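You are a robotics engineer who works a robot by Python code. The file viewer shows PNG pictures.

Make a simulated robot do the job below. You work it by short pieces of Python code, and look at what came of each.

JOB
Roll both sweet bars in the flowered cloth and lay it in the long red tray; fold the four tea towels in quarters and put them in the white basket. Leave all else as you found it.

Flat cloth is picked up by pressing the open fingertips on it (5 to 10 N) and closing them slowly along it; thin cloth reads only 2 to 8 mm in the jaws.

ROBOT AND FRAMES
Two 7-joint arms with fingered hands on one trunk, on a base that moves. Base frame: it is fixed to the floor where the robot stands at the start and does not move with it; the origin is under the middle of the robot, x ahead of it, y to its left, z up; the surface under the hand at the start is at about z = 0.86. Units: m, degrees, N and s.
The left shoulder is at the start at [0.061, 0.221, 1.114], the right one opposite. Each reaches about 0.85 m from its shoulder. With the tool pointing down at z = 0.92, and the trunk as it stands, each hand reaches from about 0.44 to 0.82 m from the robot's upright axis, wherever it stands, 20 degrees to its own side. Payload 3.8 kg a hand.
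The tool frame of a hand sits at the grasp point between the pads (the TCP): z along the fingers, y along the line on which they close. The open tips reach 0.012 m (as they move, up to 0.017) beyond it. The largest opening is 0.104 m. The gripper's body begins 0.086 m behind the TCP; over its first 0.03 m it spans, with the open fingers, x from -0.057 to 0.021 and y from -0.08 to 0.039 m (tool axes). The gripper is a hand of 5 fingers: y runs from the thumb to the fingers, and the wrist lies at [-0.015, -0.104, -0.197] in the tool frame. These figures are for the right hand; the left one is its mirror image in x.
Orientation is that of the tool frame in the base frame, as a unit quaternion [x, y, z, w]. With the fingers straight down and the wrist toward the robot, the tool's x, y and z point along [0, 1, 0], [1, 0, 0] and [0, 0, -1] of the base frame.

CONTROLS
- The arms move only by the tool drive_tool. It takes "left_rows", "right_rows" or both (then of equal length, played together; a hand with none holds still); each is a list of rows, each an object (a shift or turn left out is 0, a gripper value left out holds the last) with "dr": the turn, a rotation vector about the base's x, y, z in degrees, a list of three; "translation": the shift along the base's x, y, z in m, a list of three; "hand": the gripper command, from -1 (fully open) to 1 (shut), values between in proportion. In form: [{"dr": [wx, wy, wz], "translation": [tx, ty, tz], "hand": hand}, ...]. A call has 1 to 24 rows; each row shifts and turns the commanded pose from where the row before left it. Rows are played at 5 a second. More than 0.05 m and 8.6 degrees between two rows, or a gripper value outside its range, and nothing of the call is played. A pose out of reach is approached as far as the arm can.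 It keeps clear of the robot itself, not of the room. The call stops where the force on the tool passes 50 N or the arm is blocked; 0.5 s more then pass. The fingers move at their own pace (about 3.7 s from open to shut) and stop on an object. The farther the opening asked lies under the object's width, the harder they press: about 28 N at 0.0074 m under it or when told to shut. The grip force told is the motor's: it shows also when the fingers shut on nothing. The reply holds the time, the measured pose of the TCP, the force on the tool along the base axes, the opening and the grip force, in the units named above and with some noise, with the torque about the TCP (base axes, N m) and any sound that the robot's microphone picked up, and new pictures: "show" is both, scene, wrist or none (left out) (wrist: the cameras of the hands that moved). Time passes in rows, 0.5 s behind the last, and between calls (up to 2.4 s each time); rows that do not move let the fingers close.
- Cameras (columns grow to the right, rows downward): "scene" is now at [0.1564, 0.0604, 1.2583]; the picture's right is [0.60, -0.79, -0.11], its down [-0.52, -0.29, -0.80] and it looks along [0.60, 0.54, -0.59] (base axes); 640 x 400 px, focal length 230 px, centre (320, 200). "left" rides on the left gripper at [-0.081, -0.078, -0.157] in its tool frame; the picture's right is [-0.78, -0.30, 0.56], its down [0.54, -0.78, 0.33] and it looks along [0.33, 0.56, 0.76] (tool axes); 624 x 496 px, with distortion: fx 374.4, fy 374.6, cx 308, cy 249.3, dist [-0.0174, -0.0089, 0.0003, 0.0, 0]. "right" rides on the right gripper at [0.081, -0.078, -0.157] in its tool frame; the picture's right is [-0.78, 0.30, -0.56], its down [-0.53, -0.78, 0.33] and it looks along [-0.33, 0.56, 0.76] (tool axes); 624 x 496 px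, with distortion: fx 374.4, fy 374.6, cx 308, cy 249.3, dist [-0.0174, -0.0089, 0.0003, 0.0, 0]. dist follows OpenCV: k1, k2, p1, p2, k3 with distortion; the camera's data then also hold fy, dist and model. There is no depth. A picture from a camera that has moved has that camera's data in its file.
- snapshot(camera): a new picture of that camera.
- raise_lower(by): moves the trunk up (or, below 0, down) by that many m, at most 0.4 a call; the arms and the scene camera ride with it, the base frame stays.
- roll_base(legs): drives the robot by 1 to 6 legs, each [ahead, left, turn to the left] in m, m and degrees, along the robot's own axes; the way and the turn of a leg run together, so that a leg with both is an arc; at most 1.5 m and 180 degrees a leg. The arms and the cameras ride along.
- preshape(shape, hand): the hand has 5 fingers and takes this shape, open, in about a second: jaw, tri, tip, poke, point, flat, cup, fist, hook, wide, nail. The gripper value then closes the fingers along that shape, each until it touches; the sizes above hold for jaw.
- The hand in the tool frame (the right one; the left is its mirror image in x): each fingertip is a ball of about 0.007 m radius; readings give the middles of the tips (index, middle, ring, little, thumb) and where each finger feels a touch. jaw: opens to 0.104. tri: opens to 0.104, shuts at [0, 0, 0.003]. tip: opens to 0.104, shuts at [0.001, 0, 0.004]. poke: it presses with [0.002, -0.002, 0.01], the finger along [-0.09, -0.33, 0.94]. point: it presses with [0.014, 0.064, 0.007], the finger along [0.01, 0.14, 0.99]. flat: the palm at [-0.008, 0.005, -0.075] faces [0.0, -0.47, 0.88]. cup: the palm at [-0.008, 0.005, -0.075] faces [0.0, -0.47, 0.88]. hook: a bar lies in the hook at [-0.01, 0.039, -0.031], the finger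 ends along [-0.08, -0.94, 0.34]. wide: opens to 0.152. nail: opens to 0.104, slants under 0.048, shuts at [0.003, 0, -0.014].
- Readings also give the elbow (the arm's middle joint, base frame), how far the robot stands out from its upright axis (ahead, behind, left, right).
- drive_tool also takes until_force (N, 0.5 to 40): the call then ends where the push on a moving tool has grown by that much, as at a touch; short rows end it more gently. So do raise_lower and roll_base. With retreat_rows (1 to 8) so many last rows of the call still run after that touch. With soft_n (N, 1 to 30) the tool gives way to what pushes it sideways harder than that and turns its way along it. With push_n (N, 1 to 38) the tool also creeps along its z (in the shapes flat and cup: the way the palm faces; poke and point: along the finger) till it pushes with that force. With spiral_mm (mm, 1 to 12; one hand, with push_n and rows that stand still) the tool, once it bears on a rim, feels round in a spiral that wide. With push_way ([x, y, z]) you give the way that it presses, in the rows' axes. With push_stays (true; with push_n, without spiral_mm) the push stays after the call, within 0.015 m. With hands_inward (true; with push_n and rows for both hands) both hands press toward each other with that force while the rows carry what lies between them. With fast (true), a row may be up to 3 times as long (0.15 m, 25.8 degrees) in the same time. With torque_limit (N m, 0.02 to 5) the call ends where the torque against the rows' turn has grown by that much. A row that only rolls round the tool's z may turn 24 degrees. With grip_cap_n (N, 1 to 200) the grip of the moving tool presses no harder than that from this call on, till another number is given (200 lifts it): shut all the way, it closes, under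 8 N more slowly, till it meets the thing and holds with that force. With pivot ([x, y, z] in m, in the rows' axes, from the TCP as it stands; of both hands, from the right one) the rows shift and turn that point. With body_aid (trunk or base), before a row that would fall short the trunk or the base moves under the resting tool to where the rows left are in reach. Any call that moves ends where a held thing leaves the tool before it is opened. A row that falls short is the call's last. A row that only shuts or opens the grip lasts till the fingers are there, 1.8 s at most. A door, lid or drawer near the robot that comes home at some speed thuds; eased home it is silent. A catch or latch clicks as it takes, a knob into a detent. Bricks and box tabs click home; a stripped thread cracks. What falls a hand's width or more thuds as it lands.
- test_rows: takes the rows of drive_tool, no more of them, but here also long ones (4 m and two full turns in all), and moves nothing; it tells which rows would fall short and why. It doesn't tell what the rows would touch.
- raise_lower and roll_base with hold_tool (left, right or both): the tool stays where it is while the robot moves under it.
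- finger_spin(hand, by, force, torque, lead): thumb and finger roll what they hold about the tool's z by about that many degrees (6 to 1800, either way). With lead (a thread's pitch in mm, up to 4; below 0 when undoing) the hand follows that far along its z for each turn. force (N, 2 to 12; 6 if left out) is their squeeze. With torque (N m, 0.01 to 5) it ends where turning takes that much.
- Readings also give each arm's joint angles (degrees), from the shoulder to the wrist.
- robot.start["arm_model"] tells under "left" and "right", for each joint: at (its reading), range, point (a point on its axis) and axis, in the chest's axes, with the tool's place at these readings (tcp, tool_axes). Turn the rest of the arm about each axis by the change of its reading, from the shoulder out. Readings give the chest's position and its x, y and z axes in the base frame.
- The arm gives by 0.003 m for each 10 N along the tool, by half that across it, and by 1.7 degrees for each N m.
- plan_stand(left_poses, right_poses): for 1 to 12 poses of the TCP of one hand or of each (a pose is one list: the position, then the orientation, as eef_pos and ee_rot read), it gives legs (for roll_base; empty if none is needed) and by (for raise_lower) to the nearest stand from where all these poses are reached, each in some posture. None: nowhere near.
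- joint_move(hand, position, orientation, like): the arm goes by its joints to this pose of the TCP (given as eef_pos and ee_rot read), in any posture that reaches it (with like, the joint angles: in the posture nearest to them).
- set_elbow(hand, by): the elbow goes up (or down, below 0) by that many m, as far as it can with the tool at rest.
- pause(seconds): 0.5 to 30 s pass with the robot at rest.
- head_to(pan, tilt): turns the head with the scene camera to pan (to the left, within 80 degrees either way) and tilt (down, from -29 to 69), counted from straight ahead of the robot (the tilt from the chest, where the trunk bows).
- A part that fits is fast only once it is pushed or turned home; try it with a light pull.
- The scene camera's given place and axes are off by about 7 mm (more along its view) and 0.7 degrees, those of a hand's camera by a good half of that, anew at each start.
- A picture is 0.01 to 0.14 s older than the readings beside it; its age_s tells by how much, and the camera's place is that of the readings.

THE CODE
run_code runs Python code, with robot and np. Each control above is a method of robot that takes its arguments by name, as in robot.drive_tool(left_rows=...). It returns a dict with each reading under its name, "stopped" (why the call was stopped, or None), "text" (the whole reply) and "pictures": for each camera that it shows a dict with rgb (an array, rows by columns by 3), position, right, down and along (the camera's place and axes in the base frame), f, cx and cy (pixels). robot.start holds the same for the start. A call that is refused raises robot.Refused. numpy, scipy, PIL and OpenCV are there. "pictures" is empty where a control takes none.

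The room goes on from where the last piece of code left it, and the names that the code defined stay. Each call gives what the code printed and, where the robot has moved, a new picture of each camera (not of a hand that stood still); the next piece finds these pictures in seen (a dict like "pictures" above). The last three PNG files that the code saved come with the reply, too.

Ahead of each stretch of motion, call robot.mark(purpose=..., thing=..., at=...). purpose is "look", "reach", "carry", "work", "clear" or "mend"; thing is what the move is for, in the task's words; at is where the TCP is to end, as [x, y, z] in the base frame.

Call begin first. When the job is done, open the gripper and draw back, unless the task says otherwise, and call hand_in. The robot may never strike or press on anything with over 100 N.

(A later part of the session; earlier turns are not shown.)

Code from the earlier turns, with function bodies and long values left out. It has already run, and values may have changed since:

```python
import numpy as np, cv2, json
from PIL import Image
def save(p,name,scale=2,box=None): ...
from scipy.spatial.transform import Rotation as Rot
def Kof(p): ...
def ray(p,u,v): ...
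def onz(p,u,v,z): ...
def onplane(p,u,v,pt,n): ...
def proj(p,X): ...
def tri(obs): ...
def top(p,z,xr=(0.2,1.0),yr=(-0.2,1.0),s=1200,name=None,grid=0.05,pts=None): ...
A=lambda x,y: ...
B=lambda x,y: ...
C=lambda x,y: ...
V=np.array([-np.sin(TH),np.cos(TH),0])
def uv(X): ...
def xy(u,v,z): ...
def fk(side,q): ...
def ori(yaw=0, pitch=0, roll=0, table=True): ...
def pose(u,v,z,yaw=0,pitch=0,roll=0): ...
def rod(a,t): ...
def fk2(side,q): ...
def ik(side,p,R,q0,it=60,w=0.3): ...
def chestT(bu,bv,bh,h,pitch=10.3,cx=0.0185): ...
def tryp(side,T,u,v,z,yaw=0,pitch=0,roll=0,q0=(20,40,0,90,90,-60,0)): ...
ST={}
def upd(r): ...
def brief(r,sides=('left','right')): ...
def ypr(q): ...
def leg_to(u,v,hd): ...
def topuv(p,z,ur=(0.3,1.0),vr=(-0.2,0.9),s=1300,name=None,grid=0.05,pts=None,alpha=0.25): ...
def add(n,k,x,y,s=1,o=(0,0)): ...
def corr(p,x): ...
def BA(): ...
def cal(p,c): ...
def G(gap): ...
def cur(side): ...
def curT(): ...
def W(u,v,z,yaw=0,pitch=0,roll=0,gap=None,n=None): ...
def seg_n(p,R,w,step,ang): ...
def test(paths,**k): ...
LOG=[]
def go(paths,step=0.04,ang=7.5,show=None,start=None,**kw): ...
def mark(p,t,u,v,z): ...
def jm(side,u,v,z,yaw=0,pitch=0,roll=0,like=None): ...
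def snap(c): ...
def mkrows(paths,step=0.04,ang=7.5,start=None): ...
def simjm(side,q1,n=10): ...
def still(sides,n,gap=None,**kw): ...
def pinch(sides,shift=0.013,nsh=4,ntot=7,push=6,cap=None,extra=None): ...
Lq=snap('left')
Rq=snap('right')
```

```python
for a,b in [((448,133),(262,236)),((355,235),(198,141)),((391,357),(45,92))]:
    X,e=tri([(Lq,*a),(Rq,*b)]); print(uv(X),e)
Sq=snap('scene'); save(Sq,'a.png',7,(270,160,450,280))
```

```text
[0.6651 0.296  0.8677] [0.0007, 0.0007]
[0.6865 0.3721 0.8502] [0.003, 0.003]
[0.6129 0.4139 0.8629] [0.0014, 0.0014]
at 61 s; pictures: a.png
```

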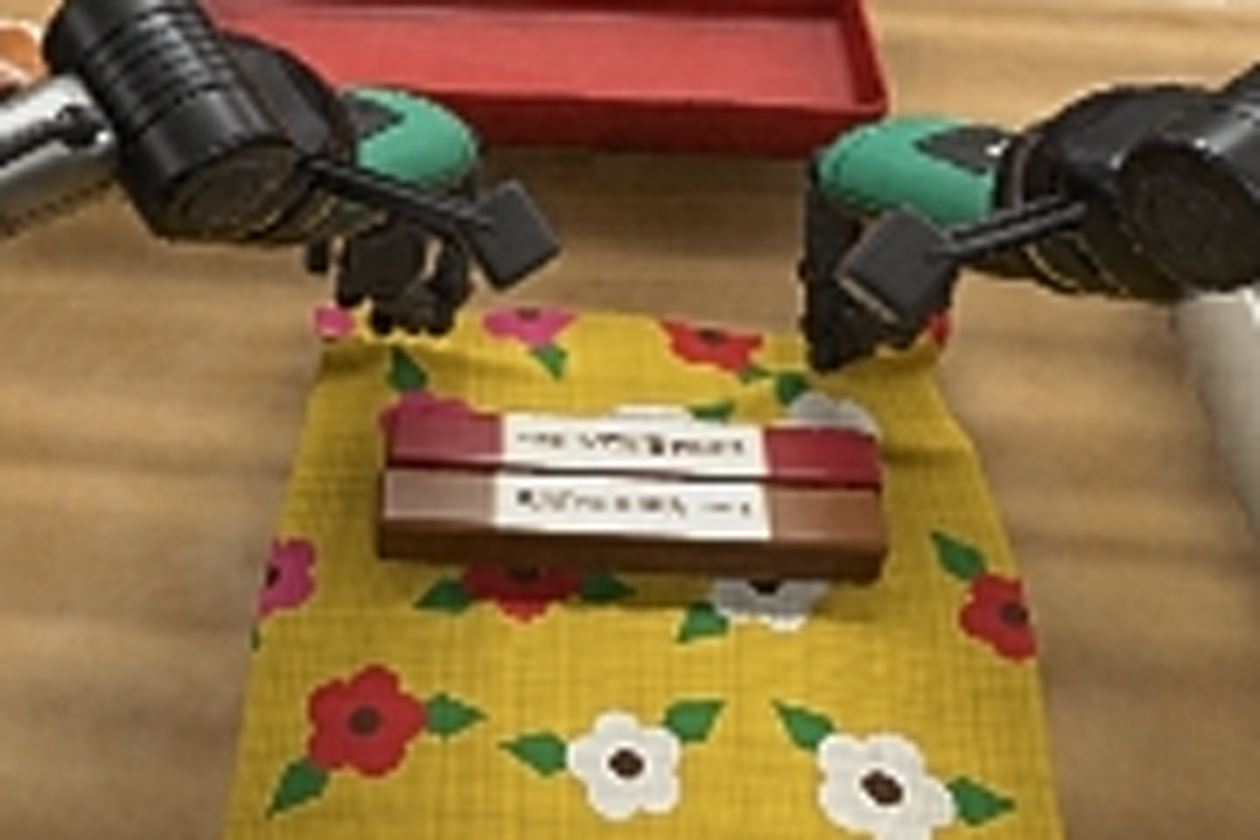

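```python
def both(u,z,vl,vr,yaw,pitch,gap=None,n=None,dzr=-0.003):
    return W(u,vl,z,-yaw,pitch,gap=gap,n=n),W(u,vr,z+dzr,yaw,pitch,gap=gap,n=n)
def pair(ws): return {'left':[w[0] for w in ws],'right':[w[1] for w in ws]}
path=pair([both(.625,.908,.425,.25,25,18,n=3),both(.60,.908,.425,.25,25,32,n=3),both(.585,.90,.425,.25,25,42,n=2)])
test(path); r=go(path)
def look(name='a.png',box=(130,100,500,460),sbox=(250,140,490,330)):
    global Lq,Rq,Sq
    Lq=snap('left');Rq=snap('right');Sq=snap('scene')
    Image.fromarray(np.hstack([cv2.resize(p['rgb'],None,fx=1.35,fy=1.35,interpolation=cv2.INTER_CUBIC) for p in (Lq,Rq)])).save(name)
    save(Sq,'b.png',1400/(sbox[2]-sbox[0]),sbox)
look()
```

```text
8 rows: every row is in reach
left fingertips at the last pose, as now bent (base frame): [[0.494, 0.522, 0.903], [0.489, 0.544, 0.897], [0.495, 0.561, 0.902], [0.492, 0.577, 0.912], [0.491, 0.531, 0.904]]
right fingertips at the last pose, as now bent (base frame): [[0.521, 0.368, 0.895], [0.535, 0.358, 0.897], [0.539, 0.341, 0.896], [0.543, 0.324, 0.908], [0.527, 0.362, 0.899]]
t=63.5 stopped=None base=[ 0.063  0.399 -0.5  ] chest=[0.05  0.4   1.224]
 l uvz=[0.5845 0.4258 0.9003] ypr=[-24.7  42.3   0.3] F=[0.2 0.3 0.4] gap=0.0000 g=3.2 q=[ 23  38 -53 110 -30 -32  71]
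 r uvz=[0.5844 0.25   0.8974] ypr=[24.8 42.3 -0.3] F=[ 2.5 -1.3  0.6] gap=0.0000 g=2.8 q=[  4  43 -26 111   0 -13  39]
  # left joints allow a turn about the tool's z of: [310.0, -100.0]
  # right joints allow a turn about the tool's z of: [50.0, -290.0]
at 64 s; pictures: scene, right, left, a.png, b.png
```

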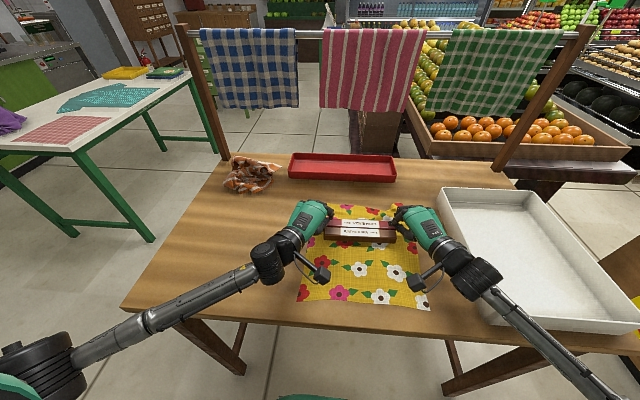

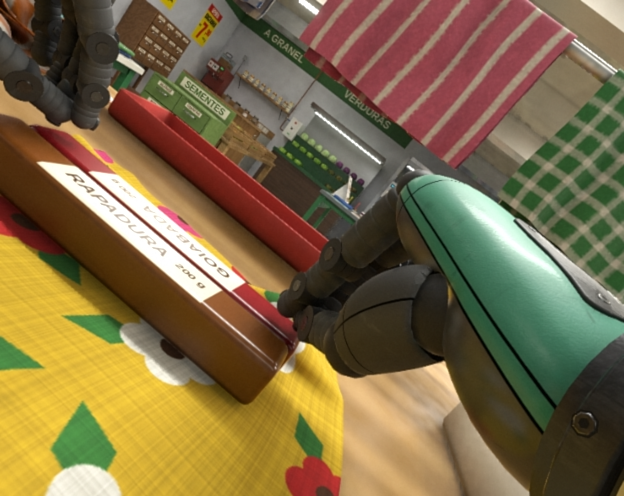

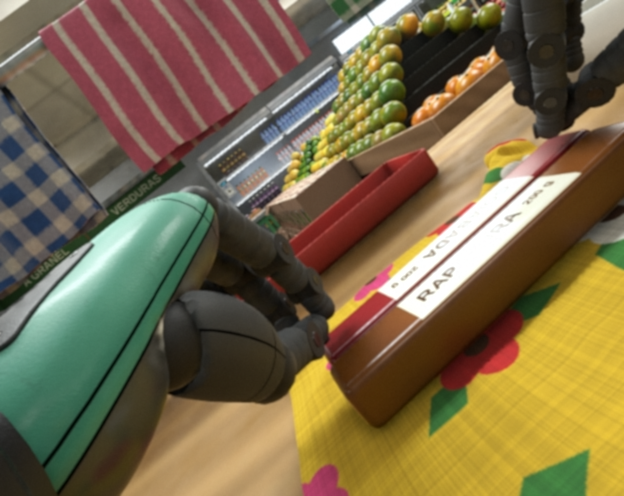

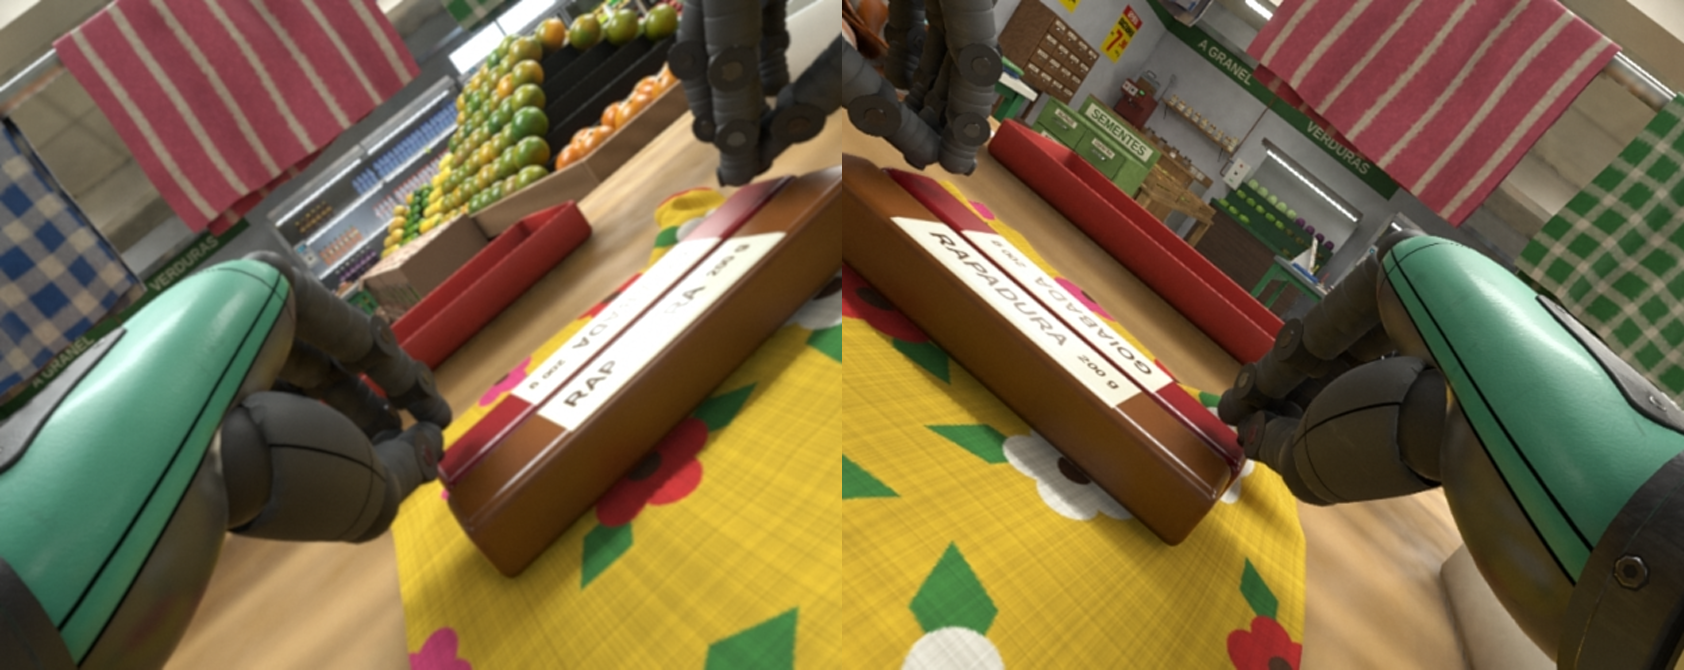

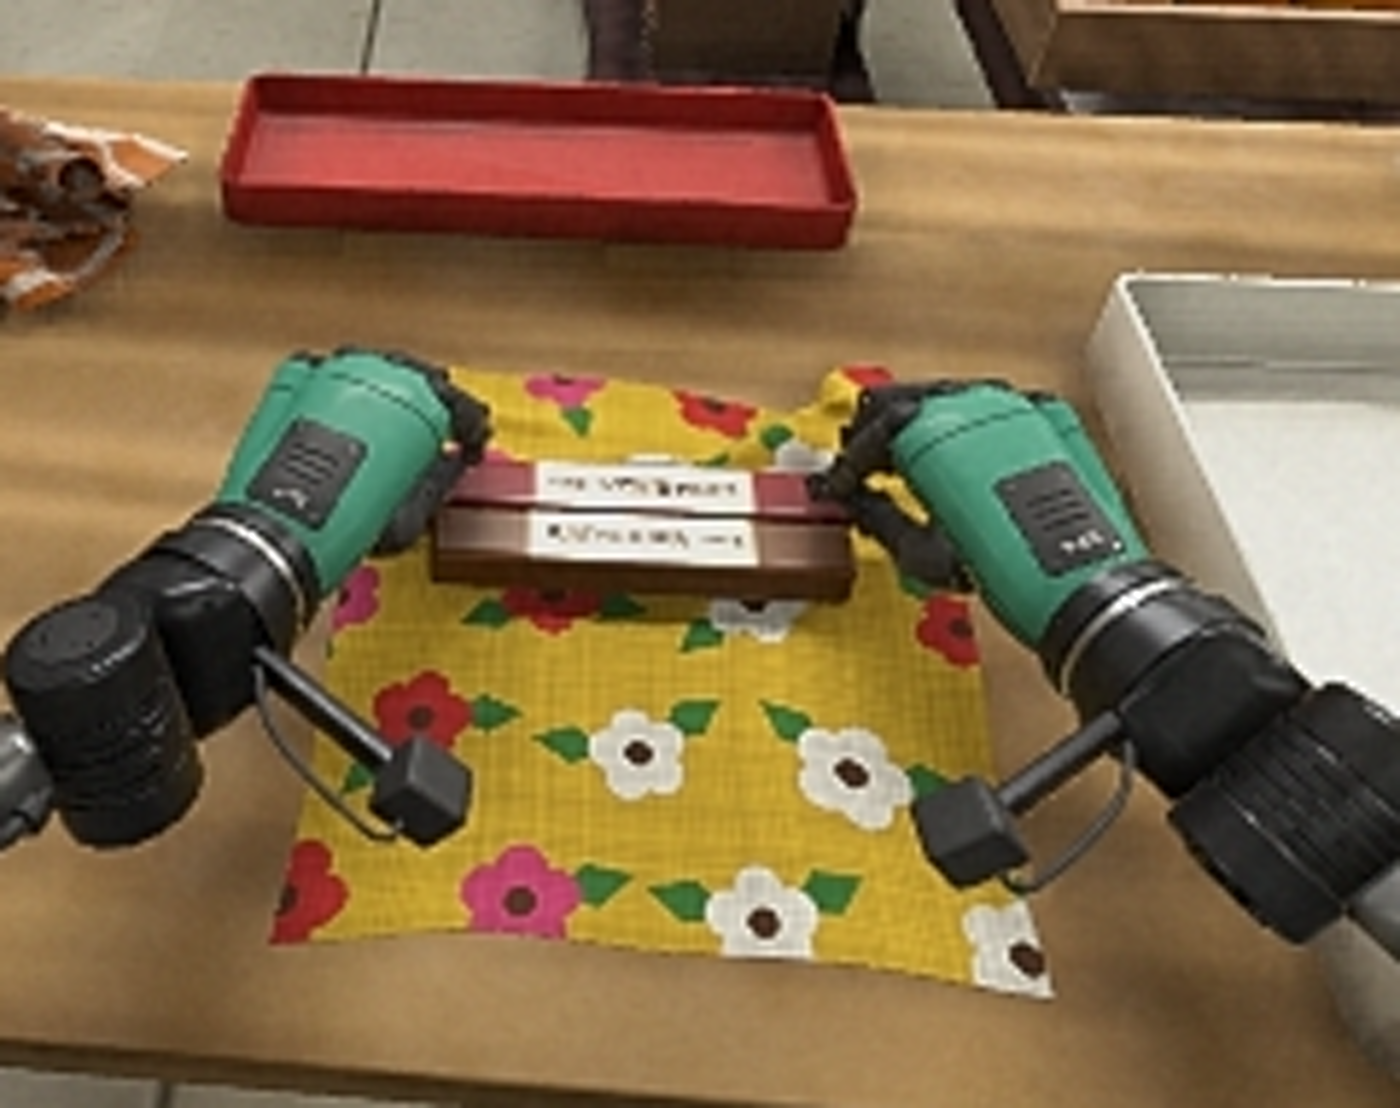

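```python
for s in('left','right'): print(np.array(ST[s+'_fingertips']))
print(LOG[-1]['text'])
T=curT()
for a in [(.665,.43,.87,-65),(.665,.43,.87,-80),(.57,.43,.90,-65,0,30)]: tryp('left',T,*a)
for a in [(.665,.242,.87,65),(.665,.242,.87,80)]: tryp('right',T,*a)
```

```text
[[-0.0074  0.0098  0.0054]
 [ 0.0103 -0.0014  0.0022]
 [ 0.0281  0.0045 -0.0001]
 [ 0.043   0.0056 -0.0118]
 [-0.0006  0.0004  0.0003]]
[[ 0.007   0.0022  0.004 ]
 [-0.0114  0.0048  0.0046]
 [-0.028   0.0032  0.0003]
 [-0.0425  0.0054 -0.0122]
 [-0.0024  0.      0.001 ]]
time_s: 63.5
left_eef_pos: [0.4869, 0.5346, 0.9003]
left_ee_rot: [0.73, 0.581, 0.226, 0.281]
left_contact_force: [0.1, 0.3, 0.4]
left_ft_torque: [0.0, 0.06, -0.09]
left_finger_gap: 0.0
left_grasp_force: 3.2
left_shape: jaw
left_fingertips: [[-0.0074, 0.0098, 0.0054], [0.0103, -0.0014, 0.0022], [0.0281, 0.0045, -0.0001], [0.043, 0.0056, -0.0118], [-0.0006, 0.0004, 0.0003]]
left_joint angles: [23.2, 38.1, -52.8, 110.3, -30.3, -31.5, 70.7]
left_elbow: [0.031, 0.8041, 0.997]
right_eef_pos: [0.5222, 0.3624, 0.8974]
right_ee_rot: [0.421, 0.832, 0.321, 0.165]
right_contact_force: [2.7, -0.8, 0.6]
right_ft_torque: [-0.05, 0.24, 0.46]
right_finger_gap: 0.0
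right_grasp_force: 2.8
right_shape: jaw
right_fingertips: [[0.007, 0.0022, 0.004], [-0.0114, 0.0048, 0.0046], [-0.028, 0.0032, 0.0003], [-0.0425, 0.0054, -0.0122], [-0.0024, 0.0, 0.001]]
right_joint angles: [4.4, 43.2, -26.2, 111.3, -0.2, -12.9, 38.9]
right_elbow: [0.1141, 0.011, 1.0001]
left joints allow a turn about the tool's z of: [310.0, -100.0]
right joints allow a turn about the tool's z of: [50.0, -290.0]
trunk travel left (down, up): [-0.295, 0.161]
robot x, y, heading: [-0.019, 0.4036, 11.1]
stands out: [0.56, 0.34, 0.46, 0.49]
chest position: [-0.031, 0.4018, 1.2243]
chest axes: [[0.9794, 0.1897, -0.0691], [-0.1901, 0.9818, -0.0001], [0.0678, 0.0132, 0.9976]]
head pan, tilt: [5.0, 40.0]
l (0.665, 0.43, 0.87, -65, 0, 0) [ 60.  17. -53.  58.  72. -62. -40.] err 0.000 elbow [0.34 0.68 1.08]
l (0.665, 0.43, 0.87, -80, 0, 0) [ 65.  12. -53.  45.  81. -69. -62.] err 0.000 elbow [0.36 0.65 1.09]
l (0.57, 0.43, 0.9, -65, 0, 30) [ 39.  31. -53. 110.  26. -63. -15.] err 0.000 elbow [0.26 0.75 1.02]
r (0.665, 0.242, 0.87, 65, 0, 0) [ 57.  27. -45.  59.  78. -68. -53.] err 0.000 elbow [0.31 0.06 1.07]
r (0.665, 0.242, 0.87, 80, 0, 0) [ 63.  22. -48.  45.  85. -75. -73.] err 0.000 elbow [0.34 0.09 1.1 ]
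at 64 s; pictures: none, as the robot has not moved
```

```python
mark('mend','far corners of the flowered cloth',.66,.441,.87)
path=pair([both(.61,.925,.435,.24,35,25,gap=.048,n=3),both(.66,.905,.441,.231,55,0,n=5)])
test(path); r=go(path)
def tips(sides=('left','right')):
    pts=[]
    for s in sides:
        p,R=cur(s); pts+=[uv(p+R.apply(t)) for t in ST[s+'_fingertips']]
    return np.array(pts)
def tops(ur,vr,z=0.857,s=3000,cams=('left','right'),name='a.png',grid=0.02,vert=True):
    global Lq,Rq,Sq
    Lq=snap('left');Rq=snap('right');Sq=snap('scene');d=dict(left=Lq,right=Rq,scene=Sq)
    ims=[topuv(d[c],z,ur,vr,s,grid=grid,pts=tips()) for c in cams]
    Image.fromarray(np.vstack(ims) if vert else np.hstack(ims)).save(name)
print(tips()); tops((0.56,0.74),(0.16,0.52))
```

```text
8 rows: every row is in reach
left fingertips at the last pose, as now bent (base frame): [[0.56, 0.553, 0.901], [0.568, 0.572, 0.901], [0.58, 0.582, 0.905], [0.592, 0.592, 0.917], [0.558, 0.565, 0.905]]
right fingertips at the last pose, as now bent (base frame): [[0.594, 0.362, 0.899], [0.614, 0.358, 0.897], [0.627, 0.351, 0.901], [0.643, 0.347, 0.914], [0.603, 0.356, 0.901]]
t=66.2 stopped=None base=[ 0.063  0.399 -0.5  ] chest=[0.051 0.4   1.224]
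 l uvz=[0.6601 0.4402 0.905 ] ypr=[-55.1  -0.2  -0.3] F=[-0.1 -0.1  0. ] gap=0.0476 g=0.1 q=[ 79  29 -87  70  90 -46 -17]
 r uvz=[0.6606 0.2307 0.902 ] ypr=[54.7 -0.3  0.4] F=[ 0.1 -0.   0.1] gap=0.0481 g=0.1 q=[ 73  40 -76  70  95 -52 -34]
  # left joints allow a turn about the tool's z of: [40.0, -130.0]
  # right joints allow a turn about the tool's z of: [160.0, -40.0]
[[0.6731 0.4112 0.9011]
 [0.6871 0.4204 0.9015]
 [0.7008 0.431  0.9038]
 [0.7148 0.4362 0.916 ]
 [0.6414 0.4663 0.902 ]
 [0.6739 0.2598 0.898 ]
 [0.6875 0.2494 0.8976]
 [0.7005 0.2414 0.9007]
 [0.714  0.233  0.9134]
 [0.642  0.2044 0.8993]]
at 66 s; pictures: scene, right, left, a.png
```

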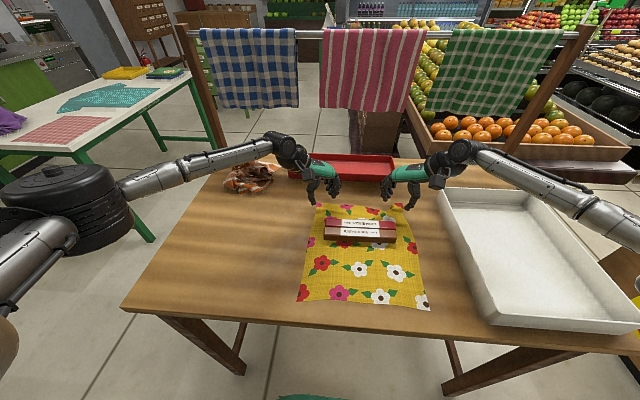

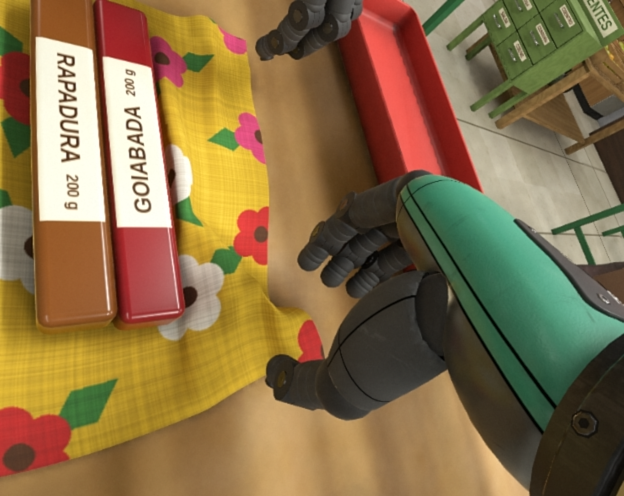

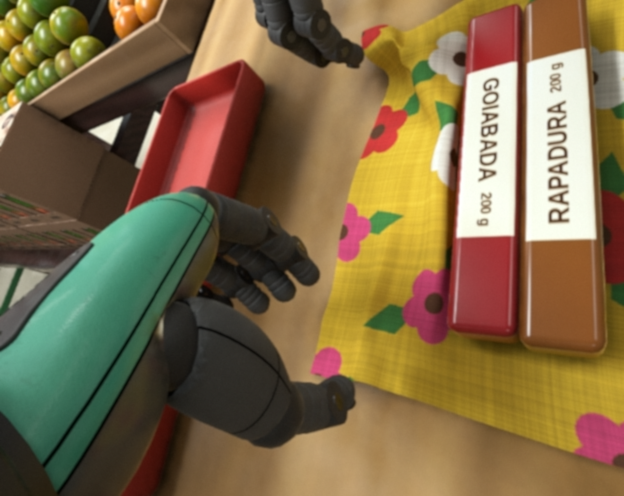

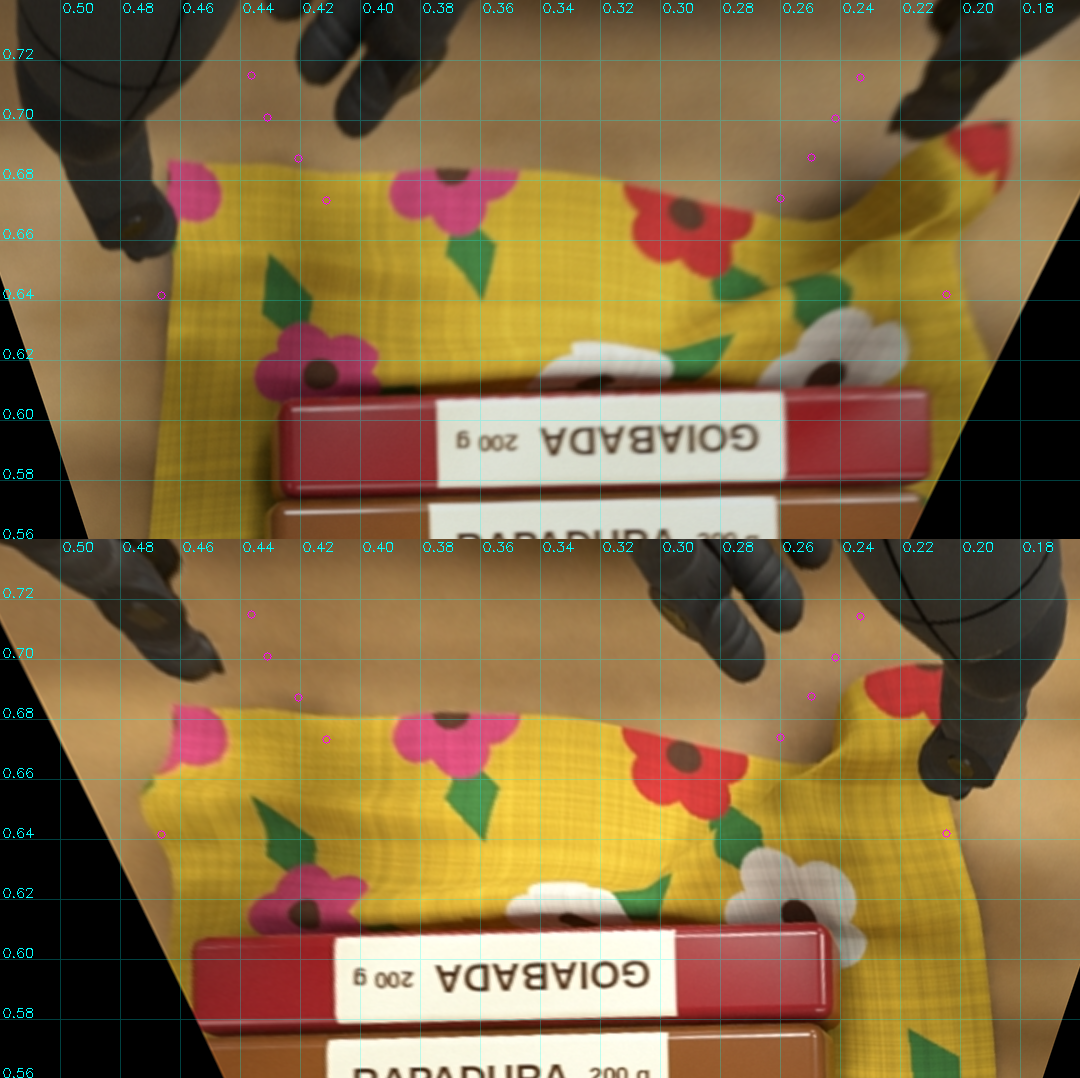

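```python
def pinch(shifts,nsh=7,ntot=11,push=6,cap=10,gap=0):
    a={}
    for s,d in shifts.items():
        d=xy(d[0],d[1],0)
        rows=[{'translation':[float(x) for x in (d/nsh if i<nsh else 0*d)]} for i in range(ntot)]
        rows[0]['hand']=G(gap); a[s+'_rows']=rows
    r=brief(robot.drive_tool(**a,push_n=push,grip_cap_n=cap),tuple(shifts))
    for s in shifts: print(ST[s+'_fingertips'])
    return r
r=go({'left':[W(.655,.428,.873,-60,n=3)],'right':[W(.648,.24,.870,72,n=3)]})
r=still(('left','right'),3,push_n=6)
r=pinch({'left':(0.0,-0.012),'right':(0.003,0.012)})
def zoom(name='a.png',box=(150,150,470,450),s=2.5):
    global Lq,Rq,Sq
    Lq=snap('left');Rq=snap('right');Sq=snap('scene')
    Image.fromarray(np.hstack([cv2.resize(p['rgb'][box[1]:box[3],box[0]:box[2]],None,fx=s,fy=s,interpolation=cv2.INTER_CUBIC) for p in (Lq,Rq)])).save(name)
zoom()
```

```text
t=67.3 stopped=None base=[ 0.063  0.399 -0.5  ] chest=[0.052 0.4   1.224]
 l uvz=[0.6551 0.4285 0.8716] ypr=[-59.9  -0.1   0.1] F=[ 0.   0.  -0.1] gap=0.0476 g=0.1 q=[ 75  26 -86  66  91 -45 -26]
 r uvz=[0.6487 0.2407 0.8694] ypr=[72.6  0.2  0. ] F=[ 0.1 -0.2 -0.1] gap=0.0481 g=0.2 q=[ 69  35 -73  60 103 -60 -60]
  # left joints allow a turn about the tool's z of: [40.0, -130.0]
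  # right joints allow a turn about the tool's z of: [180.0, -30.0]
t=68.4 stopped=None base=[ 0.063  0.399 -0.5  ] chest=[0.05  0.4   1.224]
 l uvz=[0.6552 0.4282 0.8695] ypr=[-59.8   0.1   0.2] F=[0.3 0.3 6.5] gap=0.0483 g=0.1 q=[ 75  26 -86  66  91 -45 -26]
 r uvz=[0.6485 0.2406 0.8679] ypr=[72.4  0.1 -0.3] F=[ 0.5 -0.2  5.7] gap=0.0476 g=0.1 q=[ 69  34 -73  60 103 -60 -60]
  # left_mean force: [0.11, 0.33, 3.55]
  # right_mean force: [0.43, -0.2, 3.19]
  # left joints allow a turn about the tool's z of: [40.0, -130.0]
  # right joints allow a turn about the tool's z of: [180.0, -30.0]
t=71.1 stopped=None base=[ 0.063  0.399 -0.5  ] chest=[0.049 0.4   1.224]
 l uvz=[0.654  0.4159 0.8697] ypr=[-59.8   0.    0.1] F=[-1.7  0.9  6.8] gap=0.0000 g=10.3 q=[ 75  24 -86  65  90 -45 -25]
 r uvz=[0.6515 0.2527 0.8686] ypr=[72.4  0.1 -0.2] F=[-0.6 -1.1  5.1] gap=0.0000 g=10.1 q=[ 69  33 -73  59 102 -60 -59]
  # left_mean force: [-0.51, -0.1, 6.37]
  # left_touch: [-, -, -, -, [-0.0031, -0.0137, 0.0135]]
  # right_mean force: [-0.26, -1.35, 5.87]
  # left joints allow a turn about the tool's z of: [30.0, -130.0]
  # right joints allow a turn about the tool's z of: [170.0, -30.0]
[[-0.0059, 0.0029, 0.0042], [0.0109, 0.0025, 0.0035], [0.0277, -0.0004, 0.0006], [0.0427, 0.0025, -0.0115], [-0.0003, -0.0092, 0.0041]]
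[[0.0068, 0.0015, 0.0046], [-0.0115, 0.0011, 0.0048], [-0.0283, -0.0004, -0.0003], [-0.0428, 0.0022, -0.0117], [0.0001, -0.0101, 0.0043]]
at 72 s; pictures: scene, right, left, a.png
```

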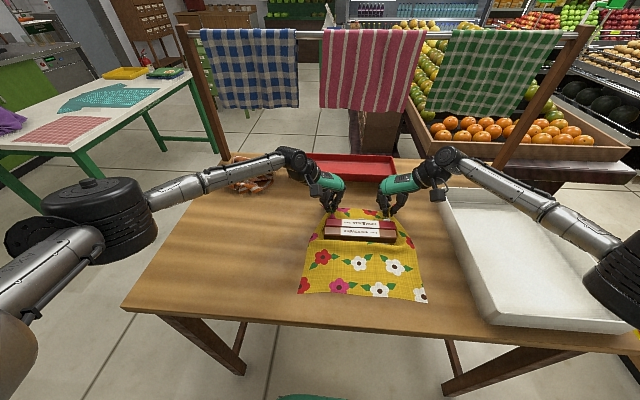

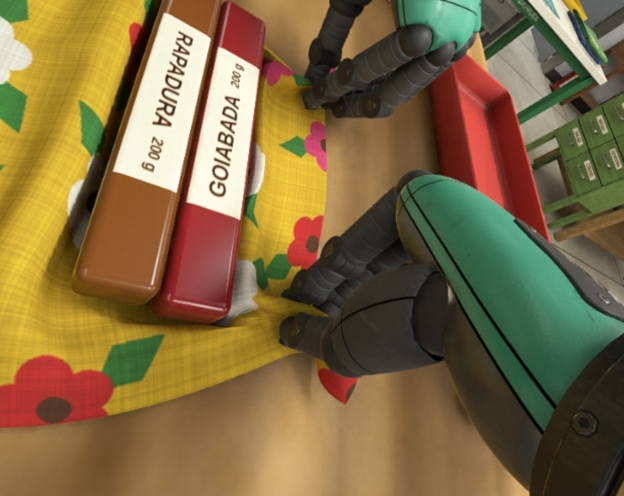

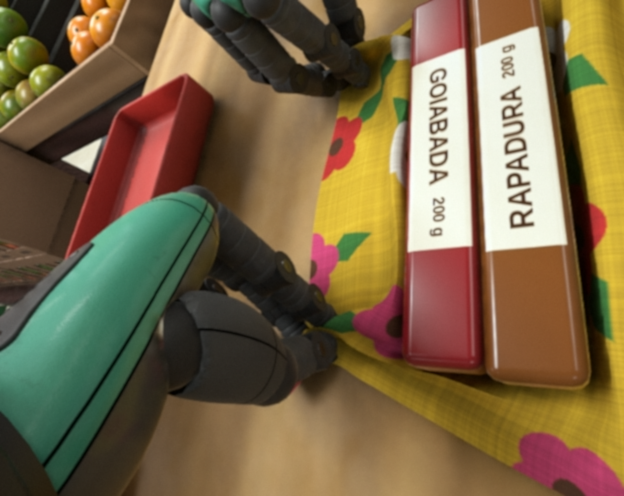

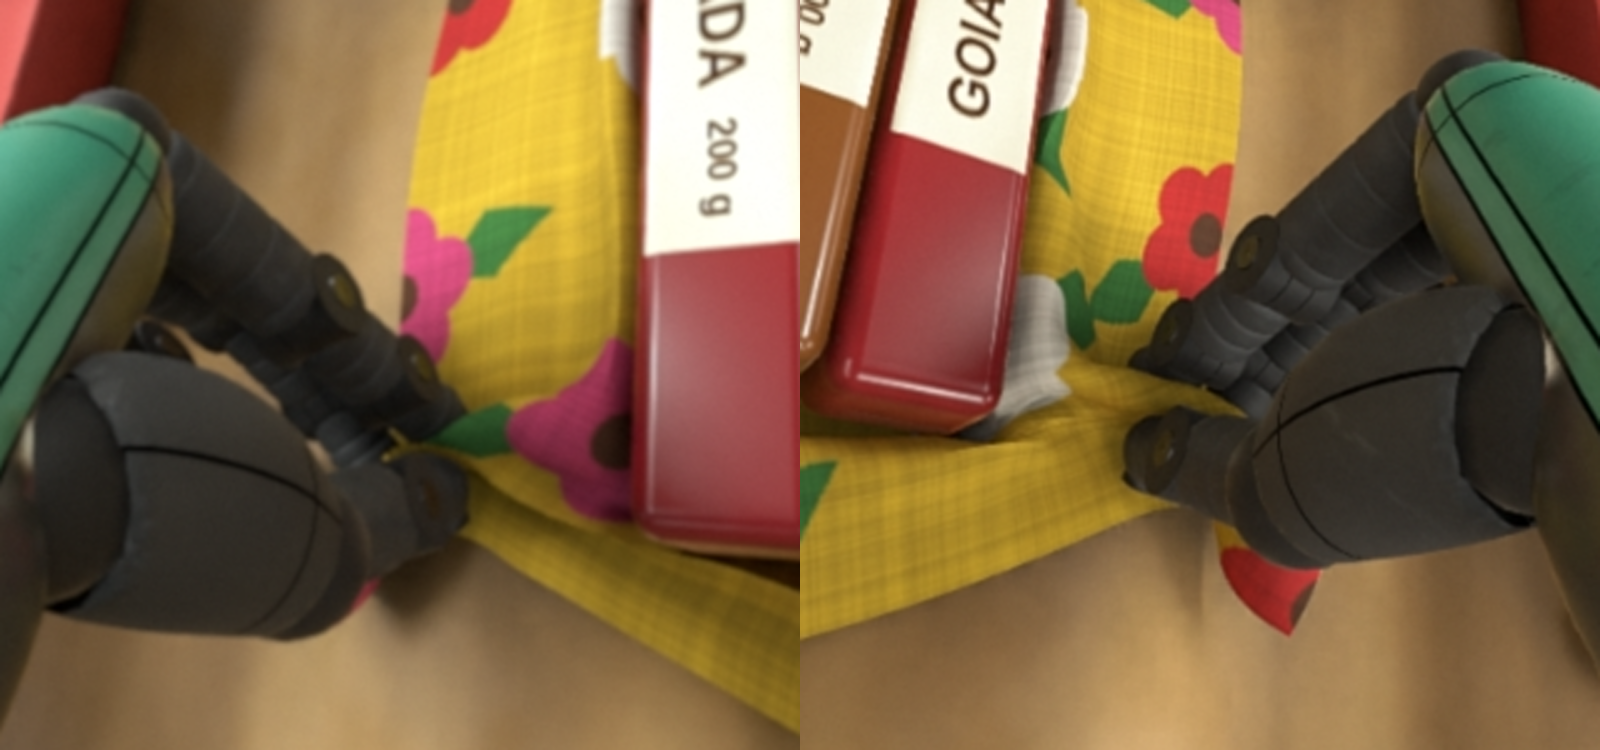

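```python
def WV(u,v,z,yaw,tilt,gap=None,n=None):
    # yawed hand, then tilted about the table's v axis (tilt>0: fingers point away from the robot)
    Rv=Rot.from_rotvec(-V*np.radians(tilt))
    return dict(p=xy(u,v,z),R=Rv*Rot.from_matrix(ori(yaw)),gap=gap,n=n)
mark('work','far flap of the flowered cloth',.575,.416,.9)
path={'left':[WV(.642,.416,.895,-60,8,n=3),WV(.62,.416,.908,-60,18,n=3),WV(.595,.416,.904,-60,28,n=3)],
      'right':[WV(.64,.253,.894,70,8,n=3),WV(.62,.253,.907,66,18,n=3),WV(.595,.253,.903,62,28,n=3)]}
test(path); r=go(path); look()
```

```text
9 rows: every row is in reach
left fingertips at the last pose, as now bent (base frame): [[0.5, 0.522, 0.895], [0.51, 0.533, 0.902], [0.518, 0.545, 0.912], [0.524, 0.552, 0.929], [0.496, 0.535, 0.895]]
right fingertips at the last pose, as now bent (base frame): [[0.528, 0.372, 0.894], [0.544, 0.365, 0.9], [0.556, 0.359, 0.911], [0.564, 0.355, 0.928], [0.532, 0.358, 0.894]]
t=73.9 stopped=None base=[ 0.063  0.399 -0.5  ] chest=[0.051 0.4   1.225]
 l uvz=[0.596  0.4158 0.9008] ypr=[-63.2  13.6  25. ] F=[0.3 0.1 1.2] gap=0.0000 g=9.9 q=[ 67  42 -86 105  28 -35  18]
 r uvz=[0.5947 0.2525 0.8996] ypr=[ 64.7  12.6 -25. ] F=[ 1.4 -1.   0.9] gap=0.0000 g=10.2 q=[ 58  60 -76 107  56 -25 -16]
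  # left joints allow a turn about the tool's z of: [200.0, -160.0]
  # right joints allow a turn about the tool's z of: [190.0, -200.0]
at 74 s; pictures: scene, right, left, a.png, b.png
```

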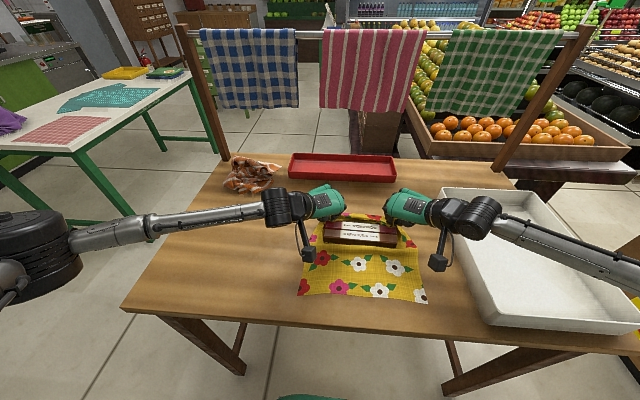

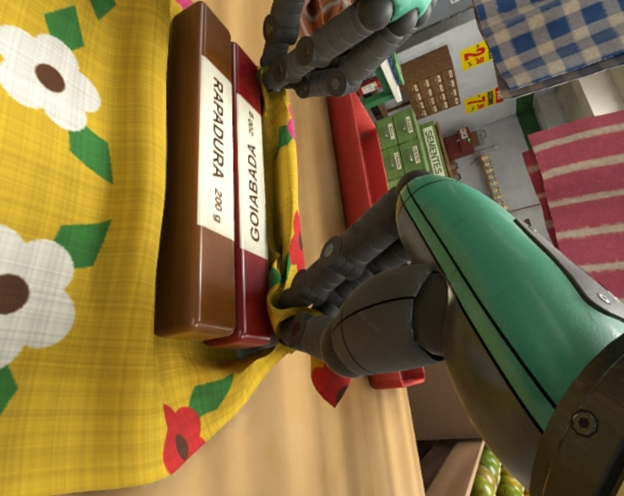

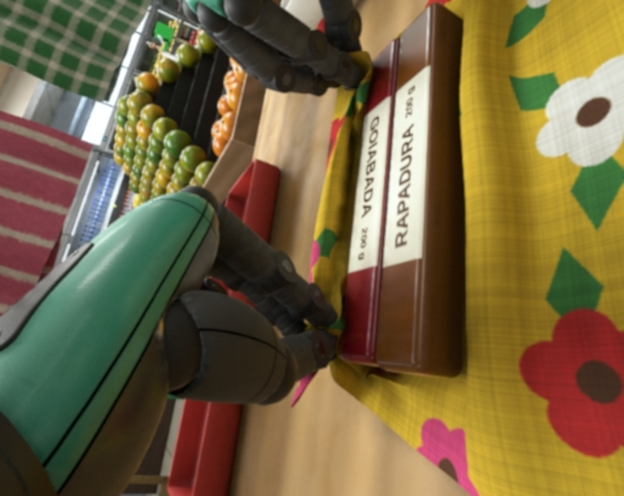

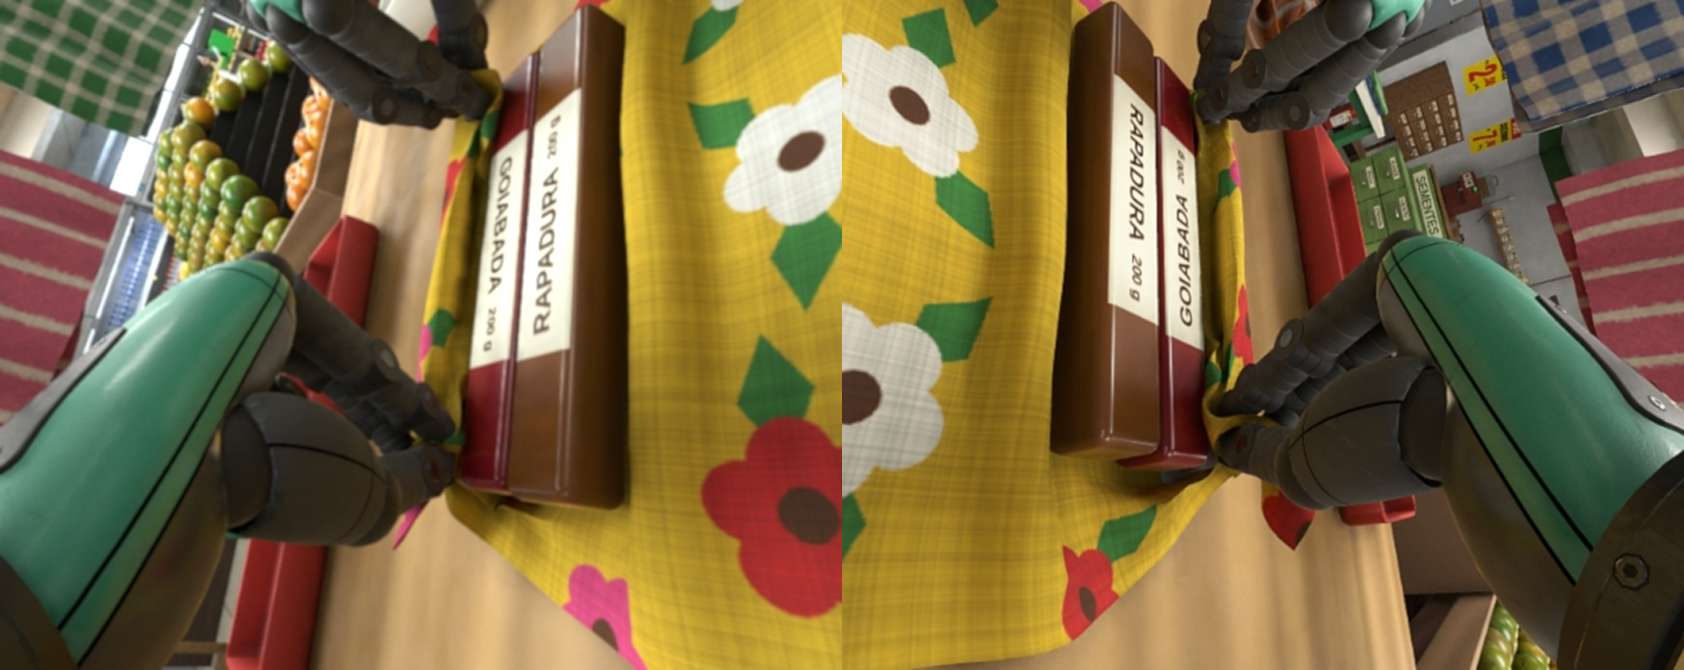

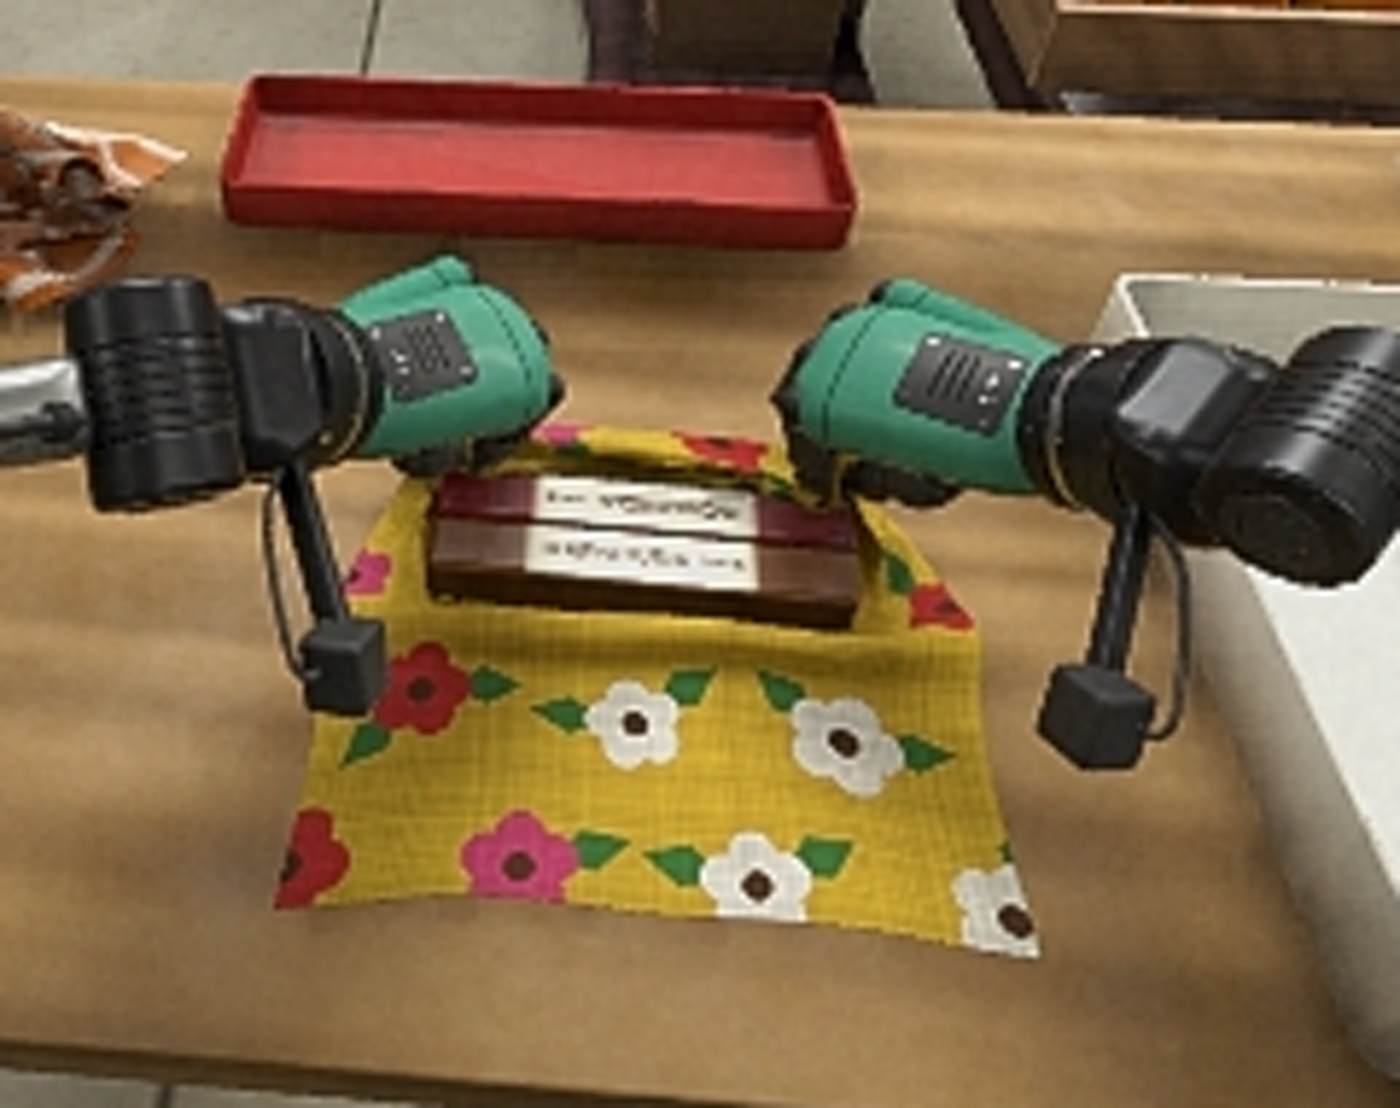

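```python
def T3(a,b): X,e=tri([(Lq,*a),(Rq,*b)]); return np.round(uv(X),4),e
print('brown near-top L',T3((423,373),(203,4)),'R',T3((432,6),(198,337)))
print('white1',T3((594,111),(14,291)))
path={'left':[WV(.565,.416,.902,-60,30,n=5)],'right':[WV(.565,.253,.901,62,30,n=5)]}
r=go(path); look()
```

```text
brown near-top L (array([0.5425, 0.4332, 0.8765]), [0.0002, 0.0002]) R (array([0.5384, 0.2399, 0.8789]), [0.0008, 0.0008])
white1 (array([0.5152, 0.2749, 0.7758]), [0.0007, 0.0007])
t=75.3 stopped=None base=[ 0.063  0.399 -0.5  ] chest=[0.051 0.4   1.225]
 l uvz=[0.5646 0.4161 0.9011] ypr=[-63.5  14.2  26.1] F=[0.5 0.1 0.8] gap=0.0000 g=10.2 q=[ 63  45 -84 113  21 -38  22]
 r uvz=[0.5661 0.2533 0.9012] ypr=[ 65.2  13.8 -27. ] F=[ 1.5 -1.   0.7] gap=0.0000 g=10.3 q=[ 53  64 -72 114  45 -24  -8]
  # left joints allow a turn about the tool's z of: [220.0, -150.0]
  # right joints allow a turn about the tool's z of: [170.0, -220.0]
at 75 s; pictures: scene, right, left, a.png, b.png
```

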